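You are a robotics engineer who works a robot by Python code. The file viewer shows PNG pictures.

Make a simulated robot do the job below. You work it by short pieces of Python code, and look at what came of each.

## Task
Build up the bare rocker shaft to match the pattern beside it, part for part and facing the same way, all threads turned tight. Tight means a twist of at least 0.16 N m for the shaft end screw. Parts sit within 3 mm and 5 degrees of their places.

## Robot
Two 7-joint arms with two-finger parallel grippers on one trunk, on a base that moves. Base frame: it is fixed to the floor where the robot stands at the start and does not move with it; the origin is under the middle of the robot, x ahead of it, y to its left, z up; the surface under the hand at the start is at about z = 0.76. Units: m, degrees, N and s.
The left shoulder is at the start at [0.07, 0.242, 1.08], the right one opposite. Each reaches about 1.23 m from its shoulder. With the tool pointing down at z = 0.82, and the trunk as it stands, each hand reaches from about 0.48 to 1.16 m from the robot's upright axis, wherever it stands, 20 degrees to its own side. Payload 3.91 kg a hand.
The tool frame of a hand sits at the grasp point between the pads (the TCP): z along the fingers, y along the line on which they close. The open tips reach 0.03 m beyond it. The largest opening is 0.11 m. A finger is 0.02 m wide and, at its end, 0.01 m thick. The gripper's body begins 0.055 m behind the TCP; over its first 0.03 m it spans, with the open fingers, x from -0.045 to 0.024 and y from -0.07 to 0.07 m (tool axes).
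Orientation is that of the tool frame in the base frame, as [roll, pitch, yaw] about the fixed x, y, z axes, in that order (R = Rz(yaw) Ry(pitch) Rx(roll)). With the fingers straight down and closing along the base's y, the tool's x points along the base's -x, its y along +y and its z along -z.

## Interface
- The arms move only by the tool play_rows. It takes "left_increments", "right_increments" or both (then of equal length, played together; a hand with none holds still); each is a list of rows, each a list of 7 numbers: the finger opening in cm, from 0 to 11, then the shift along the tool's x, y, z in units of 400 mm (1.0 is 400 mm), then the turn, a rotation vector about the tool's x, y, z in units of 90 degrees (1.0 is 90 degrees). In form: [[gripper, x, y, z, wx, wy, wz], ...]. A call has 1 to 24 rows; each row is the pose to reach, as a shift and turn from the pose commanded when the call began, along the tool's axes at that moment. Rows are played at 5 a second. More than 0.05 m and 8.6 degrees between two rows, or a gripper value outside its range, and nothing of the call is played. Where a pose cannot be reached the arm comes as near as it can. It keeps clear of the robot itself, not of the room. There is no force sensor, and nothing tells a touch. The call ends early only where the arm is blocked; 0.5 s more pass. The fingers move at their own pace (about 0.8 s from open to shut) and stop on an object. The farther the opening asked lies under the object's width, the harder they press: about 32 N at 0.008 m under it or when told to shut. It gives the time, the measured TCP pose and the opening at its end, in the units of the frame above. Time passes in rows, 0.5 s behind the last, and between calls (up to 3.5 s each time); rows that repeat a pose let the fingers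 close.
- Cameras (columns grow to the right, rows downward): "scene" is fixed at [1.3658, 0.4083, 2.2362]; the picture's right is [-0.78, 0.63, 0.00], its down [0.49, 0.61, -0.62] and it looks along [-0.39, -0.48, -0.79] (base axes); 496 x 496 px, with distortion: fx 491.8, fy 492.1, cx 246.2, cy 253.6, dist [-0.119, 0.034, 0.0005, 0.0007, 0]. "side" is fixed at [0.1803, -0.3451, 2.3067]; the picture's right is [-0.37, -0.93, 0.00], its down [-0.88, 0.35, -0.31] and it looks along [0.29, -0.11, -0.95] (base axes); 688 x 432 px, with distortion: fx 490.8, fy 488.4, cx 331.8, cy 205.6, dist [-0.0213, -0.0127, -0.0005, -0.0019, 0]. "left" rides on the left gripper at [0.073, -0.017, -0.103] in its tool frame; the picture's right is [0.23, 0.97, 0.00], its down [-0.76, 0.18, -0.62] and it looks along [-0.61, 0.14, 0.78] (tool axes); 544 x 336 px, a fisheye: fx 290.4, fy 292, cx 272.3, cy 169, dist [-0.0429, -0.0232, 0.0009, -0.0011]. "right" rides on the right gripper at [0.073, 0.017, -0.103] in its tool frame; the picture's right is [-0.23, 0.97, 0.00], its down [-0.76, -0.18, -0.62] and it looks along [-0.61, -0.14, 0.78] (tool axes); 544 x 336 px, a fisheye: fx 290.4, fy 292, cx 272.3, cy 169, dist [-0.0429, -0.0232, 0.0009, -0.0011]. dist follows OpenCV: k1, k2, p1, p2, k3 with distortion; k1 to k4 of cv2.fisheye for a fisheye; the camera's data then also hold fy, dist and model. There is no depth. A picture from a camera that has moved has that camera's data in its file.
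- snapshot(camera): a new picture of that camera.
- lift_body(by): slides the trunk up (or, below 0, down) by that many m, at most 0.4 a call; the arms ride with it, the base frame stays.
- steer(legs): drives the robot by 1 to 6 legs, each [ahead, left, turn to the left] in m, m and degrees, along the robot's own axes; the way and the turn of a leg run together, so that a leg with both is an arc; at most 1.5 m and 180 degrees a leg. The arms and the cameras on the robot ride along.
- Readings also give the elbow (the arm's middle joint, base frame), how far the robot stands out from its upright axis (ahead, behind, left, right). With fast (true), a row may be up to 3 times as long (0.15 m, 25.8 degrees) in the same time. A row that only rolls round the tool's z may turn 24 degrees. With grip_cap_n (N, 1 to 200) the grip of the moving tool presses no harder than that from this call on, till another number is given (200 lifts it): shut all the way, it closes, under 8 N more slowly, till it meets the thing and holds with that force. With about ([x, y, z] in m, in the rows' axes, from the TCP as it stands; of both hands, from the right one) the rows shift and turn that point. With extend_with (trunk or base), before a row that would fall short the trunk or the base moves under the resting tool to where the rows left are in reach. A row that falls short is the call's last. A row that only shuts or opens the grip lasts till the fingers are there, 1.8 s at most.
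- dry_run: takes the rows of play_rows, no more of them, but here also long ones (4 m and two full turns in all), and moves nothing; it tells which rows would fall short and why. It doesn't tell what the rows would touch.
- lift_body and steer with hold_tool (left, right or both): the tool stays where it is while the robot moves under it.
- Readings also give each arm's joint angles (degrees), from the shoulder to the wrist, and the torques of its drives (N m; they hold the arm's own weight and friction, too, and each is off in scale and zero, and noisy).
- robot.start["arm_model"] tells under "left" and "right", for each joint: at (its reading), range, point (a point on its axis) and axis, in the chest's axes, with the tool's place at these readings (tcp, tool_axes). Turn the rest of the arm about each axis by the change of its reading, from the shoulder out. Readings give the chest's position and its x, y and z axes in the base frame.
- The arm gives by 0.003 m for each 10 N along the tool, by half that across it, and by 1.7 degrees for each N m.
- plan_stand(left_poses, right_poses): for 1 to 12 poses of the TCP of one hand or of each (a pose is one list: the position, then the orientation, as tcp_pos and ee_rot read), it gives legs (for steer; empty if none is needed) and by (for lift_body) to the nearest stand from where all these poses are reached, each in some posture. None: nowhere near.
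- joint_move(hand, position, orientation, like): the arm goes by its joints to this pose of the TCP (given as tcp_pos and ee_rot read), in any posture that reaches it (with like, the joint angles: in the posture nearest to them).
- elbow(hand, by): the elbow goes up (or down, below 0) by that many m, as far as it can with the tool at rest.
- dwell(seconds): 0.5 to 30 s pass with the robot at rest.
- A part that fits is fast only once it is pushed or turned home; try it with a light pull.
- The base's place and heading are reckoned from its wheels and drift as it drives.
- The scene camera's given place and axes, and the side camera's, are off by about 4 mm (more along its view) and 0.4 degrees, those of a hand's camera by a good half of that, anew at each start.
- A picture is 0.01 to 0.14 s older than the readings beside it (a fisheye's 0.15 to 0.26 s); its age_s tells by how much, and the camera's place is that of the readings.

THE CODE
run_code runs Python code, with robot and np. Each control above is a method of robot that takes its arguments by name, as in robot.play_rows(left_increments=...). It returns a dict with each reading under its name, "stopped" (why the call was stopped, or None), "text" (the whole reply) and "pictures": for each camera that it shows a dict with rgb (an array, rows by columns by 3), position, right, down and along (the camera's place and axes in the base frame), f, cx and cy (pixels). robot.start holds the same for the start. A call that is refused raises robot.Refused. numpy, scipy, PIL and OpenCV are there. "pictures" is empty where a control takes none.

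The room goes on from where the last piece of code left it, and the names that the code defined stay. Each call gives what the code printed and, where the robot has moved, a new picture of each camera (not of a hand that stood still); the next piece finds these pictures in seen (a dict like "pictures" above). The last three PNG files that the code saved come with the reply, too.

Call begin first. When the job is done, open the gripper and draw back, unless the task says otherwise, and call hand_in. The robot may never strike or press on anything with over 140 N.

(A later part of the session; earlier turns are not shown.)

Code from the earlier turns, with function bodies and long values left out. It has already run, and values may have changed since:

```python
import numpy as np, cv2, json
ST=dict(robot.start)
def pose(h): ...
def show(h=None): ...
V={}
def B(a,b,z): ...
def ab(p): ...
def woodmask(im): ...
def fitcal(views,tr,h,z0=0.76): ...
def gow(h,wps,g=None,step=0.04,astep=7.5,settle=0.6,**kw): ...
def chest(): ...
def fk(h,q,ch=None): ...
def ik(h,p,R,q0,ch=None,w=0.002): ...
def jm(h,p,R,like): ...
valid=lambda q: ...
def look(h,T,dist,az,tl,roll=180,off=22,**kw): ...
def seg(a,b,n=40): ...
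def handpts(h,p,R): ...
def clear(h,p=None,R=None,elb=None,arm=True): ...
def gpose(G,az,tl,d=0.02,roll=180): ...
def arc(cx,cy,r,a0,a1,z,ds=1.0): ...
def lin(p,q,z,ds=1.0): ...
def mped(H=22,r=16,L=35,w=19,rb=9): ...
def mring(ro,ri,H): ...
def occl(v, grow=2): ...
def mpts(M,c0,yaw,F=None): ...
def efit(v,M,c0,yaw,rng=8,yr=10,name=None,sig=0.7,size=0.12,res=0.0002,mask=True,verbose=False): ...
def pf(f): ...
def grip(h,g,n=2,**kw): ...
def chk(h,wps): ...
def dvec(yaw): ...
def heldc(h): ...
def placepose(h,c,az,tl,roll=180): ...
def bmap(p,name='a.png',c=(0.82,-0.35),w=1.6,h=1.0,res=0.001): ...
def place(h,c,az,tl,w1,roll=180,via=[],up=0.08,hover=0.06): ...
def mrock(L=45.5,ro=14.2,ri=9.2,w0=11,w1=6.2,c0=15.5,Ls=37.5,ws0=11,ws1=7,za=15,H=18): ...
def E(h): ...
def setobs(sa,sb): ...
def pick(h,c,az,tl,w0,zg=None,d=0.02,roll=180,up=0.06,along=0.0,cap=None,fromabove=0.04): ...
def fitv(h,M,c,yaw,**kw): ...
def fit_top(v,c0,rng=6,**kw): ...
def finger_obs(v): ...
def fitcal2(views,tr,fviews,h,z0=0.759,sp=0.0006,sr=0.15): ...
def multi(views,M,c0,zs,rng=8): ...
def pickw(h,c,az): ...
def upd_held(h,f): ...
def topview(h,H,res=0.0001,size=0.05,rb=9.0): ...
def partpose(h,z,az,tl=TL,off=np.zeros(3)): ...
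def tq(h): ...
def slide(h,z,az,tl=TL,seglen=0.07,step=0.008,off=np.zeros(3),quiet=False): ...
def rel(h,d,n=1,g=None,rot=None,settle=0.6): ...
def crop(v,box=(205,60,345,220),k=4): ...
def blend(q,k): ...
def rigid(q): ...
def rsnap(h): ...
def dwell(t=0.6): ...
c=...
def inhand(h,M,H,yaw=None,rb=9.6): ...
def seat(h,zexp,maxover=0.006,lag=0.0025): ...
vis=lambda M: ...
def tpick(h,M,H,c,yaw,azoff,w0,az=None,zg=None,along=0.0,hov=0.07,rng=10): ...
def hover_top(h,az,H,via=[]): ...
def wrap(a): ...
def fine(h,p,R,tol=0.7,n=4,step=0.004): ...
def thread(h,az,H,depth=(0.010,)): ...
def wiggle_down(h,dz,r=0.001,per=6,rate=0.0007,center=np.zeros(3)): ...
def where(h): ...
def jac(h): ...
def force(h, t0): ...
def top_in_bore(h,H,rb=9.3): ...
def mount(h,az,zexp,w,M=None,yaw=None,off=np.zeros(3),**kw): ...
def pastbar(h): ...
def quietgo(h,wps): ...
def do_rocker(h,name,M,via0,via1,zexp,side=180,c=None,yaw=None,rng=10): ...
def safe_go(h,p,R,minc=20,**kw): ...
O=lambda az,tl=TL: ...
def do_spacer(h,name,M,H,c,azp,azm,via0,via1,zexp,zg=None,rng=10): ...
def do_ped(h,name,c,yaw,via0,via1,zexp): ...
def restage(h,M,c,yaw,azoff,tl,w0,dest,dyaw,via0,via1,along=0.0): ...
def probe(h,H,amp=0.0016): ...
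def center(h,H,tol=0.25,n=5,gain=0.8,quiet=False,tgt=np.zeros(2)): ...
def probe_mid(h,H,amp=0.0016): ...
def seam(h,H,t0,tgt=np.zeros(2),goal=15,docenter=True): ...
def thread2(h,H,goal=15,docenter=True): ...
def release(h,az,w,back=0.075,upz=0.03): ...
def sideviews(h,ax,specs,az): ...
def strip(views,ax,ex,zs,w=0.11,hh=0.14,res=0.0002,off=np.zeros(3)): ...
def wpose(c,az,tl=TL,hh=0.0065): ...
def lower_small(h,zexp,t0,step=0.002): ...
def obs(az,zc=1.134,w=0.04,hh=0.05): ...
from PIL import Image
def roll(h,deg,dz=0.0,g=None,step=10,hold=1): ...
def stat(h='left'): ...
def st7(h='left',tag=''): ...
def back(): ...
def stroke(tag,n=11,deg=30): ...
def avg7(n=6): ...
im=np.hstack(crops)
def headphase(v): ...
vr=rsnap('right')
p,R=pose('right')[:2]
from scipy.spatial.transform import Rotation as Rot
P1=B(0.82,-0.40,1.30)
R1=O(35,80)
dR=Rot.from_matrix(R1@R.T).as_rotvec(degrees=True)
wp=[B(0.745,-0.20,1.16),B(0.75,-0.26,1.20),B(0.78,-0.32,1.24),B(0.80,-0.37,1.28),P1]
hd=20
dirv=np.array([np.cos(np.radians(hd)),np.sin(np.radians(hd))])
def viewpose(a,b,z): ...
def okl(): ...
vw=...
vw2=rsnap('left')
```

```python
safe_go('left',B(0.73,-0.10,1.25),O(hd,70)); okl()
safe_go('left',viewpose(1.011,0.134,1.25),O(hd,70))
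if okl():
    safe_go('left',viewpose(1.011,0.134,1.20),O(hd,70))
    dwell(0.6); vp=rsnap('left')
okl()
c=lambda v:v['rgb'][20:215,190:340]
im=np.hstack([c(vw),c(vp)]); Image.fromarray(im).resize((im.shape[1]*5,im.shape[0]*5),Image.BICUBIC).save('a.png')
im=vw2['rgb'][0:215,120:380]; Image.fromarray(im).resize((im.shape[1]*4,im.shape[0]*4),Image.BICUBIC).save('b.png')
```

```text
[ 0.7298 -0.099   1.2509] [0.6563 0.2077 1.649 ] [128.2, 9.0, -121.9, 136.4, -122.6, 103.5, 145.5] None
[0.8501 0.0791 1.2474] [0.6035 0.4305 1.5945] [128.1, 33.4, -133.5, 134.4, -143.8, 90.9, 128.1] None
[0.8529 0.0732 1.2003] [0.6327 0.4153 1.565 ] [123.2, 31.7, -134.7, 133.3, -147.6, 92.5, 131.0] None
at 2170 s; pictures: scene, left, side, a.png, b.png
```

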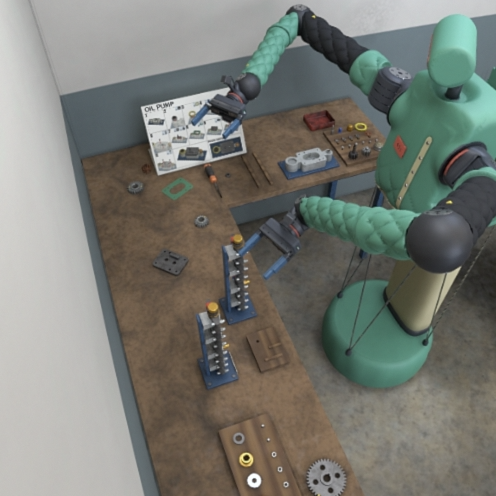

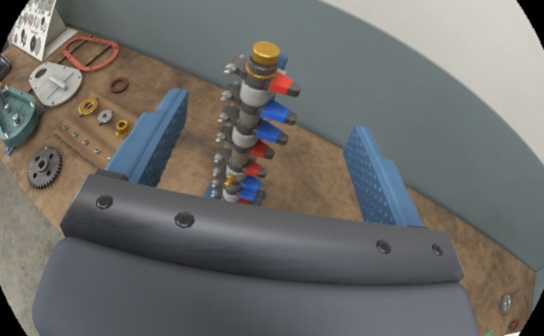

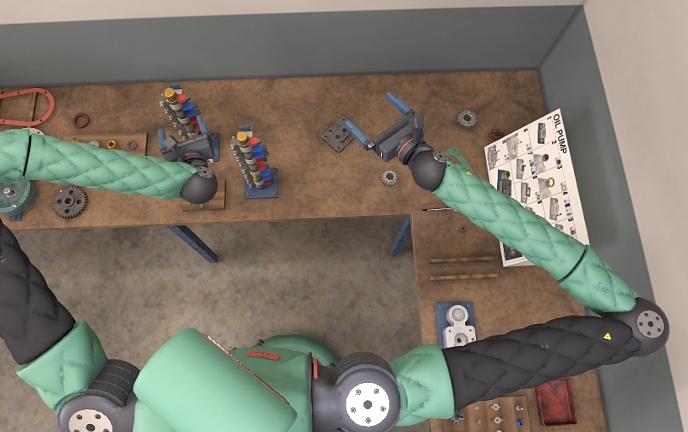

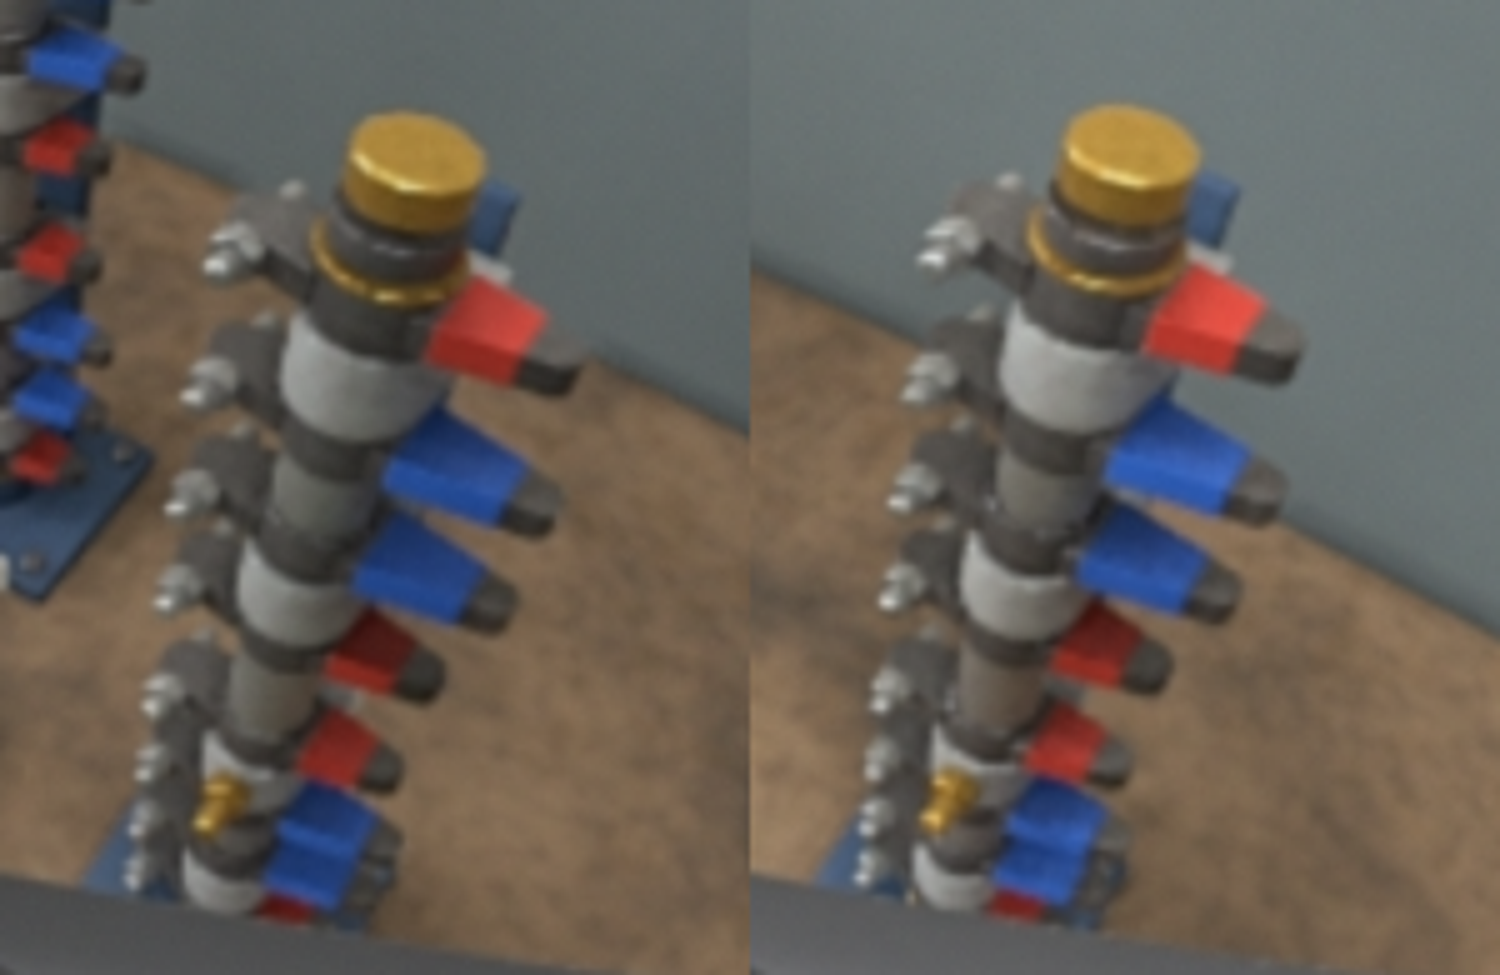

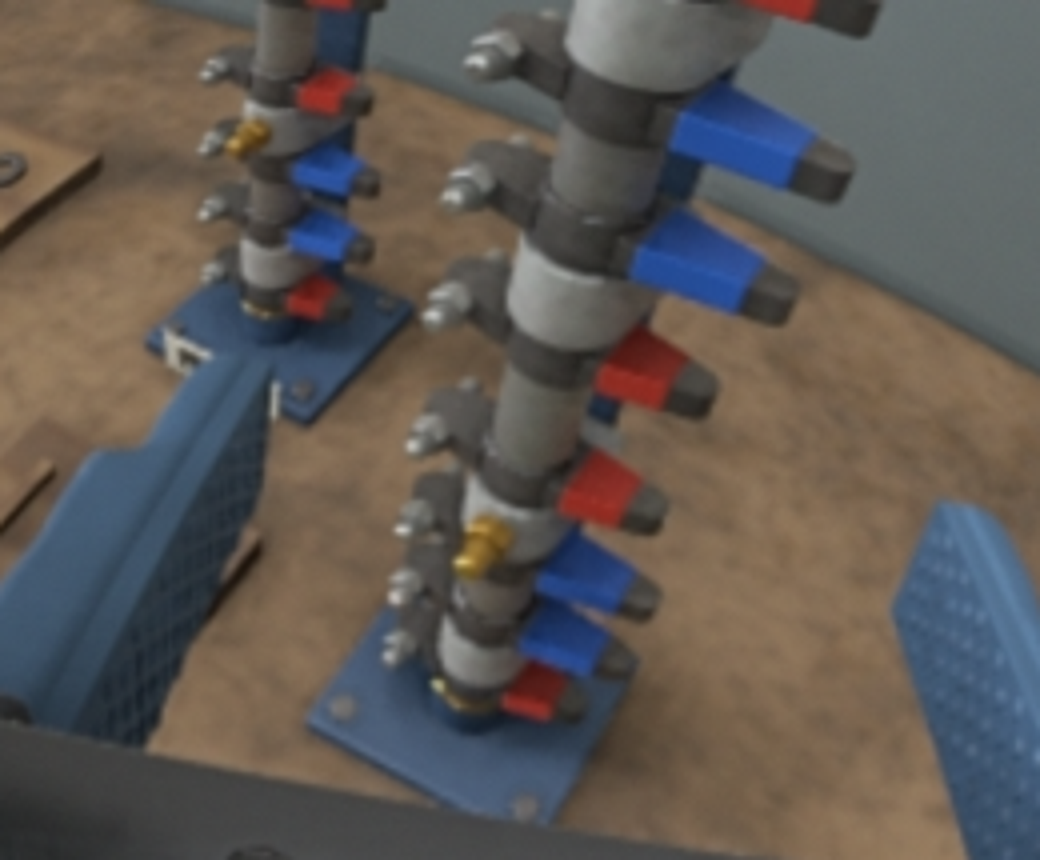

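```python
safe_go('left',B(0.85,0.08,1.30),O(hd,70),g=11); okl()
safe_go('left',B(0.85,0.33,1.36),O(hd-10,60),g=11); okl()
dwell(1.0)
a=robot.snapshot(camera='side')['pictures']['side']['rgb']; b=robot.snapshot(camera='scene')['pictures']['scene']['rgb']
a0=robot.start['pictures']['side']['rgb']; b0=robot.start['pictures']['scene']['rgb']
def up(im,k): return np.array(Image.fromarray(im).resize((im.shape[1]*k,im.shape[0]*k),Image.BICUBIC))
Image.fromarray(np.vstack([up(V['scene2']['rgb'][85:215,130:400],5),up(b[85:215,130:400],5)])).save('a.png')
Image.fromarray(np.vstack([np.hstack([up(b0,2),up(b,2)])])).save('b.png')
Image.fromarray(np.vstack([up(a0,2),up(a,2)])).save('c.png')
show()
```

```text
[0.8491 0.0813 1.301 ] [0.5764 0.4445 1.6178] [132.4, 35.6, -130.9, 134.4, -139.4, 89.5, 123.3] None
[0.8503 0.328  1.3582] [0.3495 0.6742 1.4208] [133.3, 76.7, -120.7, 131.5, -132.0, 68.1, 73.8] None
left [0.9107, 0.0381, 1.3582] [179.6, -60.2, -8.1] w 0.1098 q [133.3, 76.7, -120.7, 131.5, -132.0, 68.1, 73.8] elb [0.5472, 0.5266, 1.4208]
right [0.6509, -0.6411, 1.2998] [-179.7, -79.7, 15.8] w 0.1099 q [104.2, 83.5, -104.2, 133.7, 32.7, -17.2, -120.2] elb [0.0176, -0.9173, 1.3457]
at 2176 s; pictures: scene, left, side, a.png, b.png, c.png
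```

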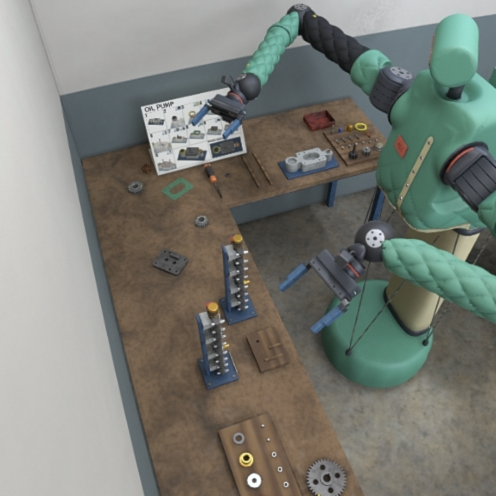

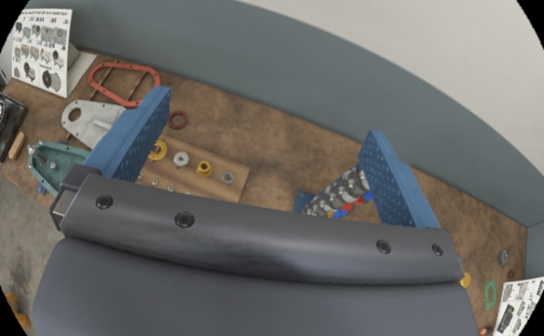

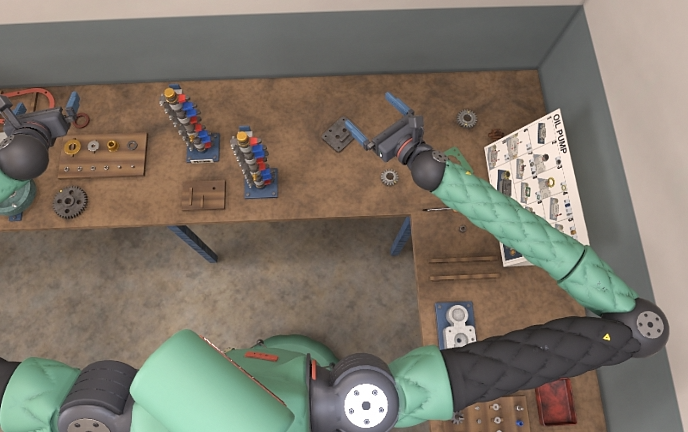

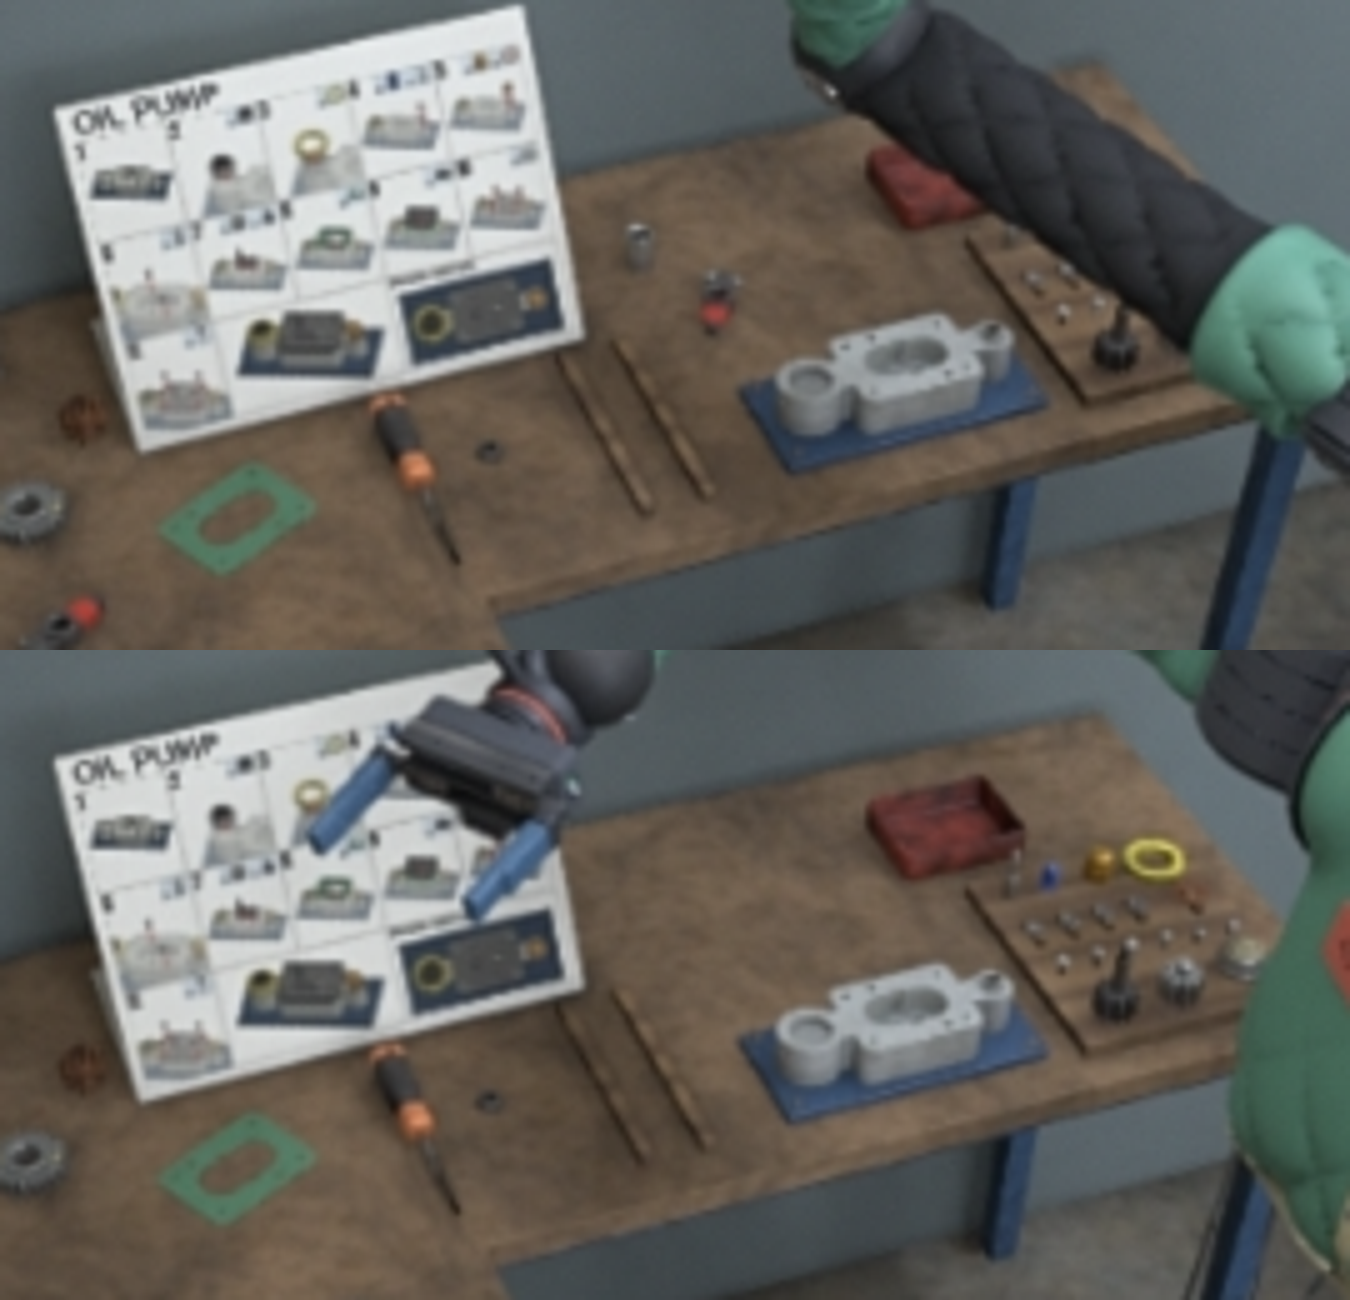

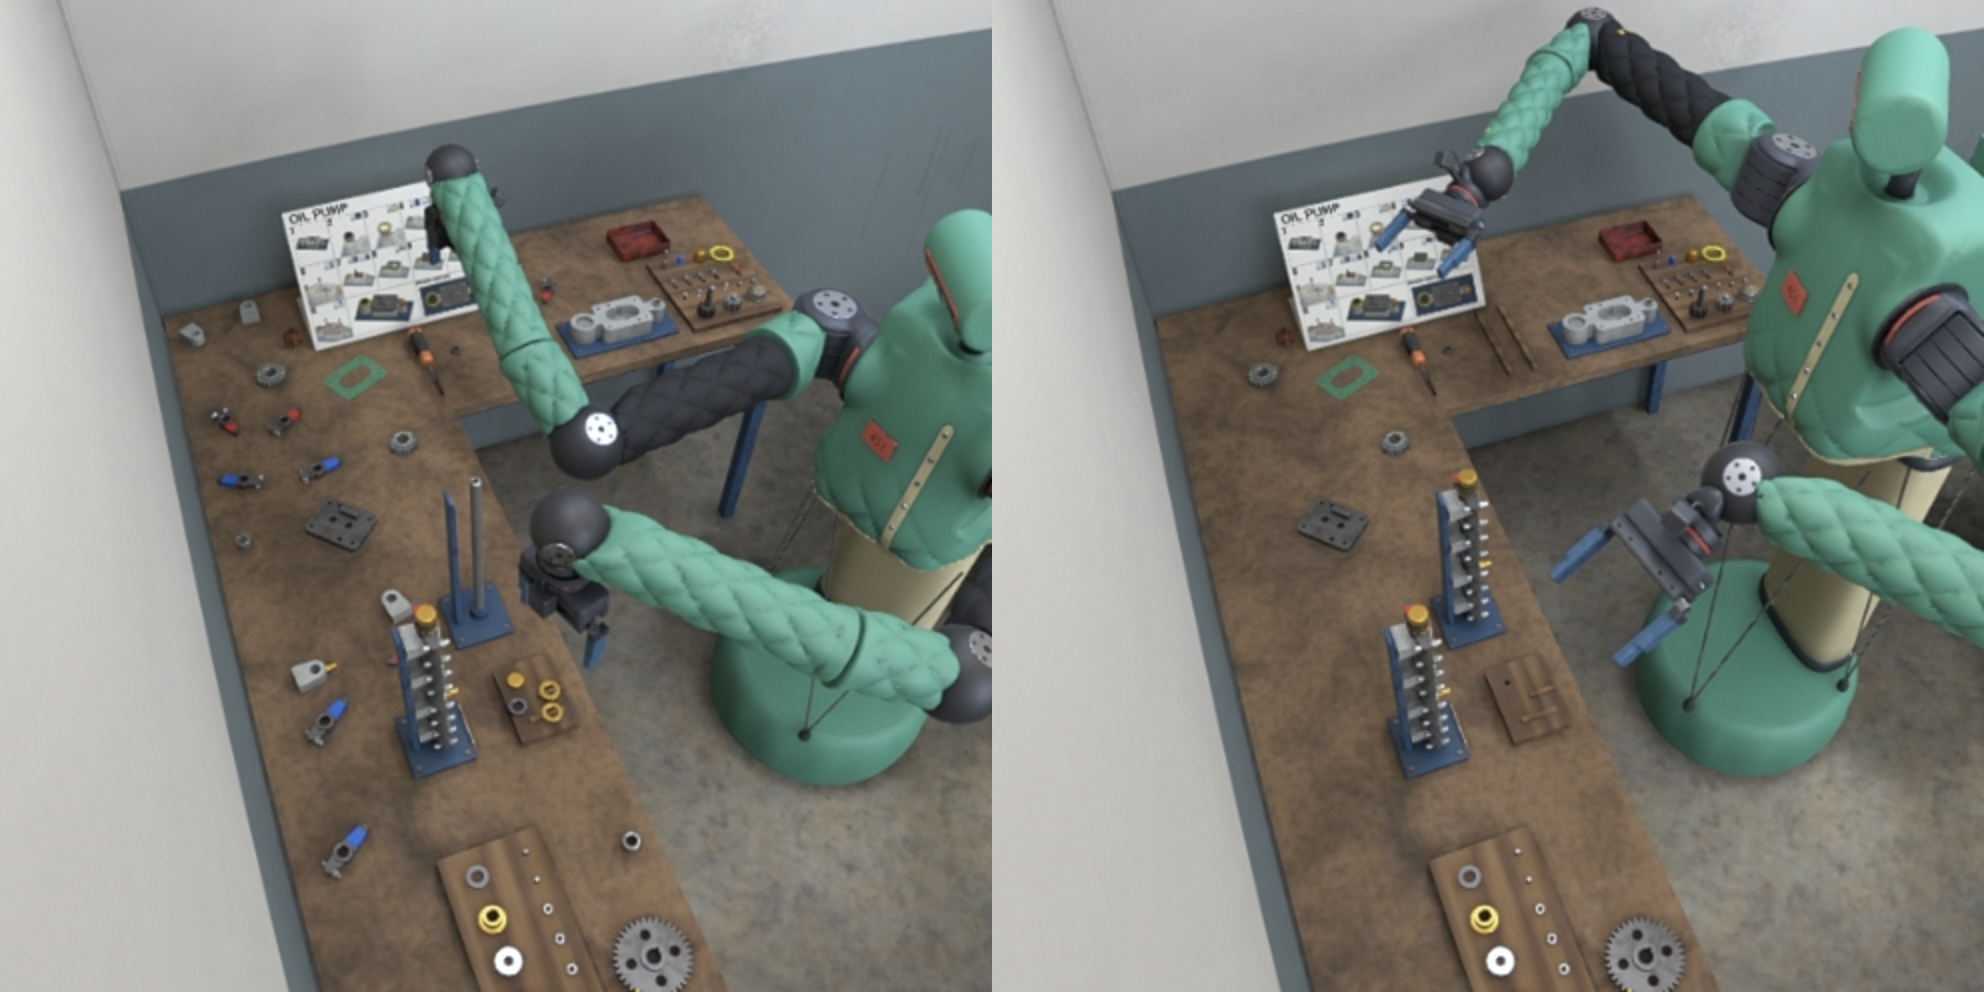

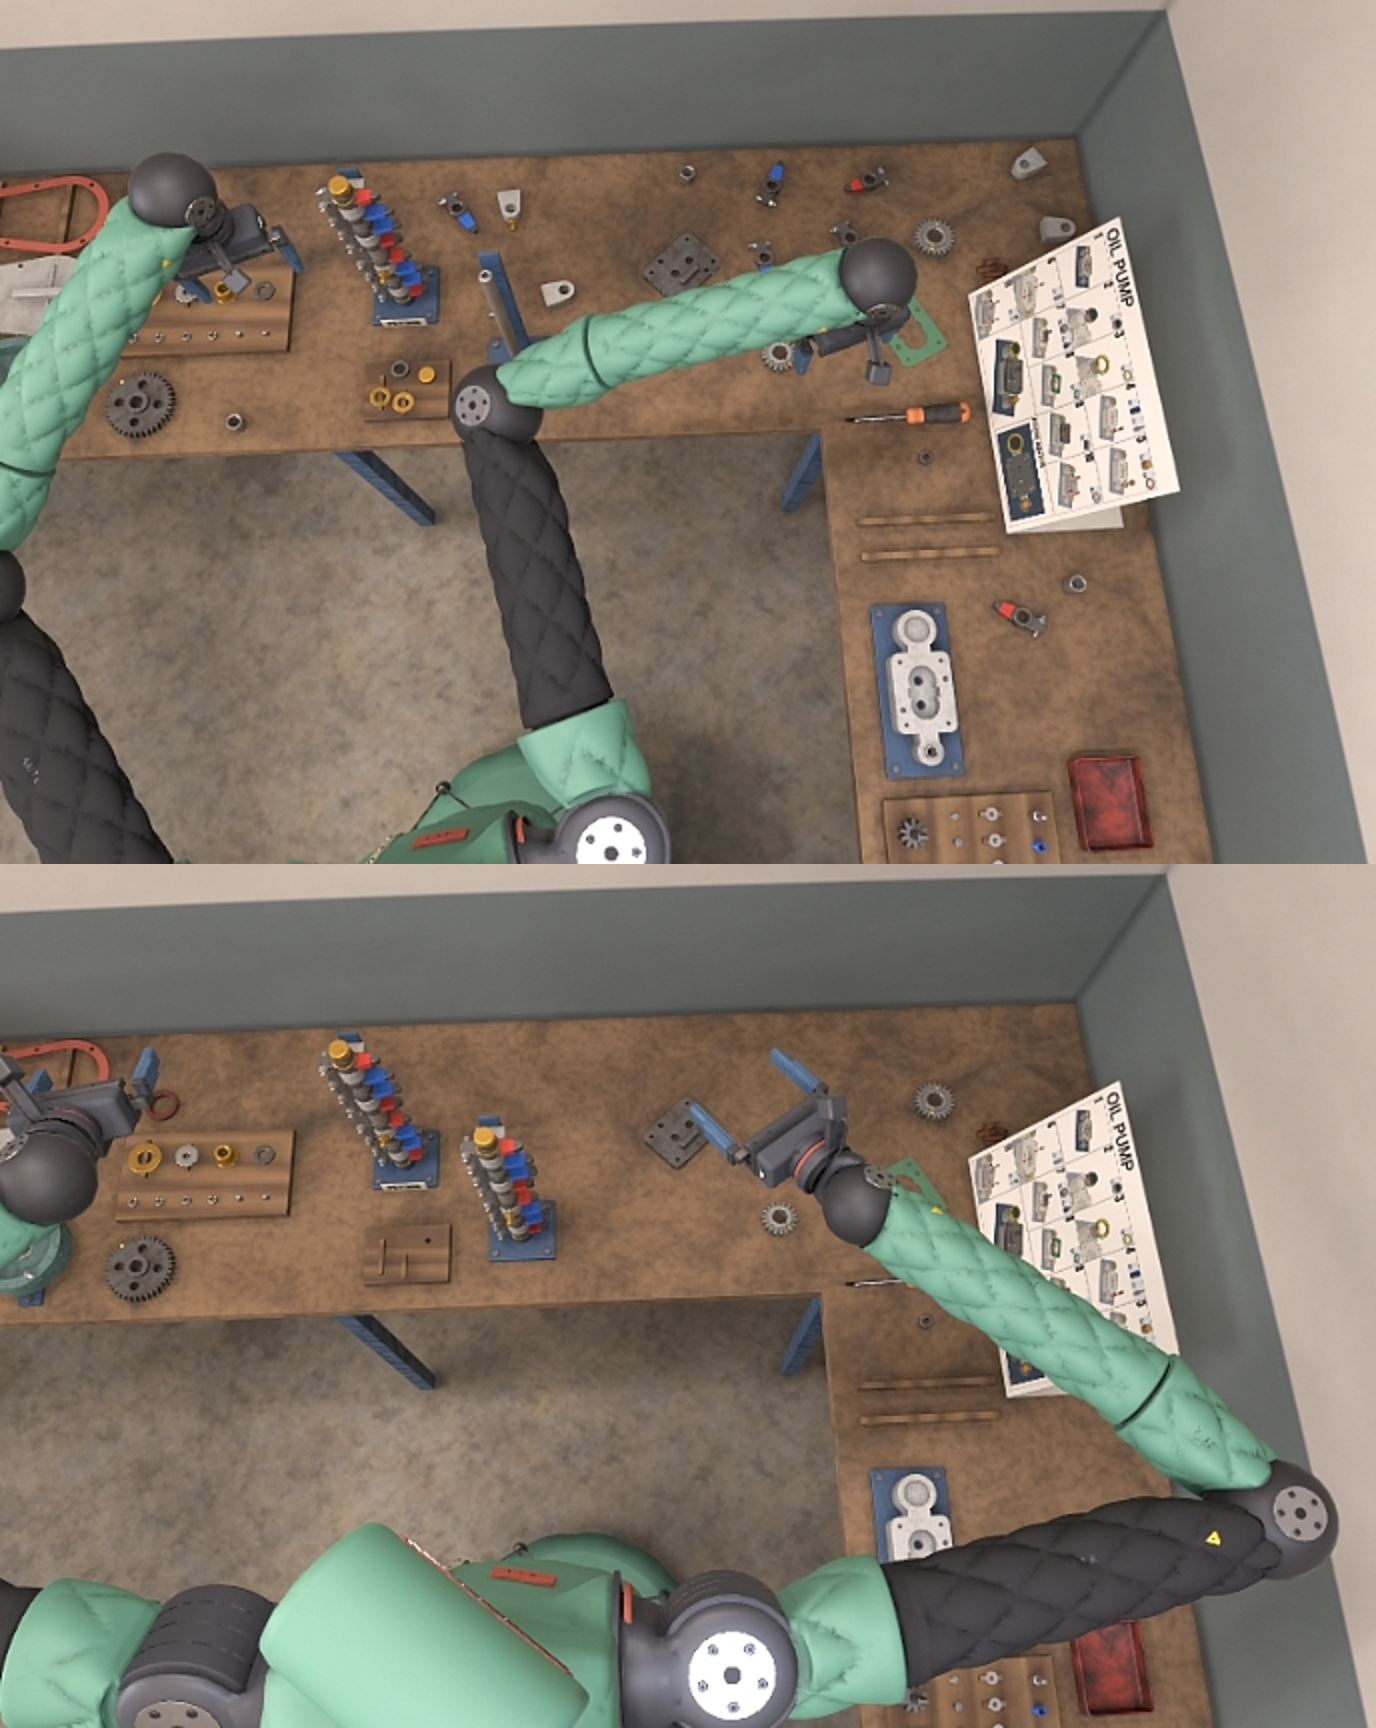

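Request:
hand_in()

```text
Handed in.
```

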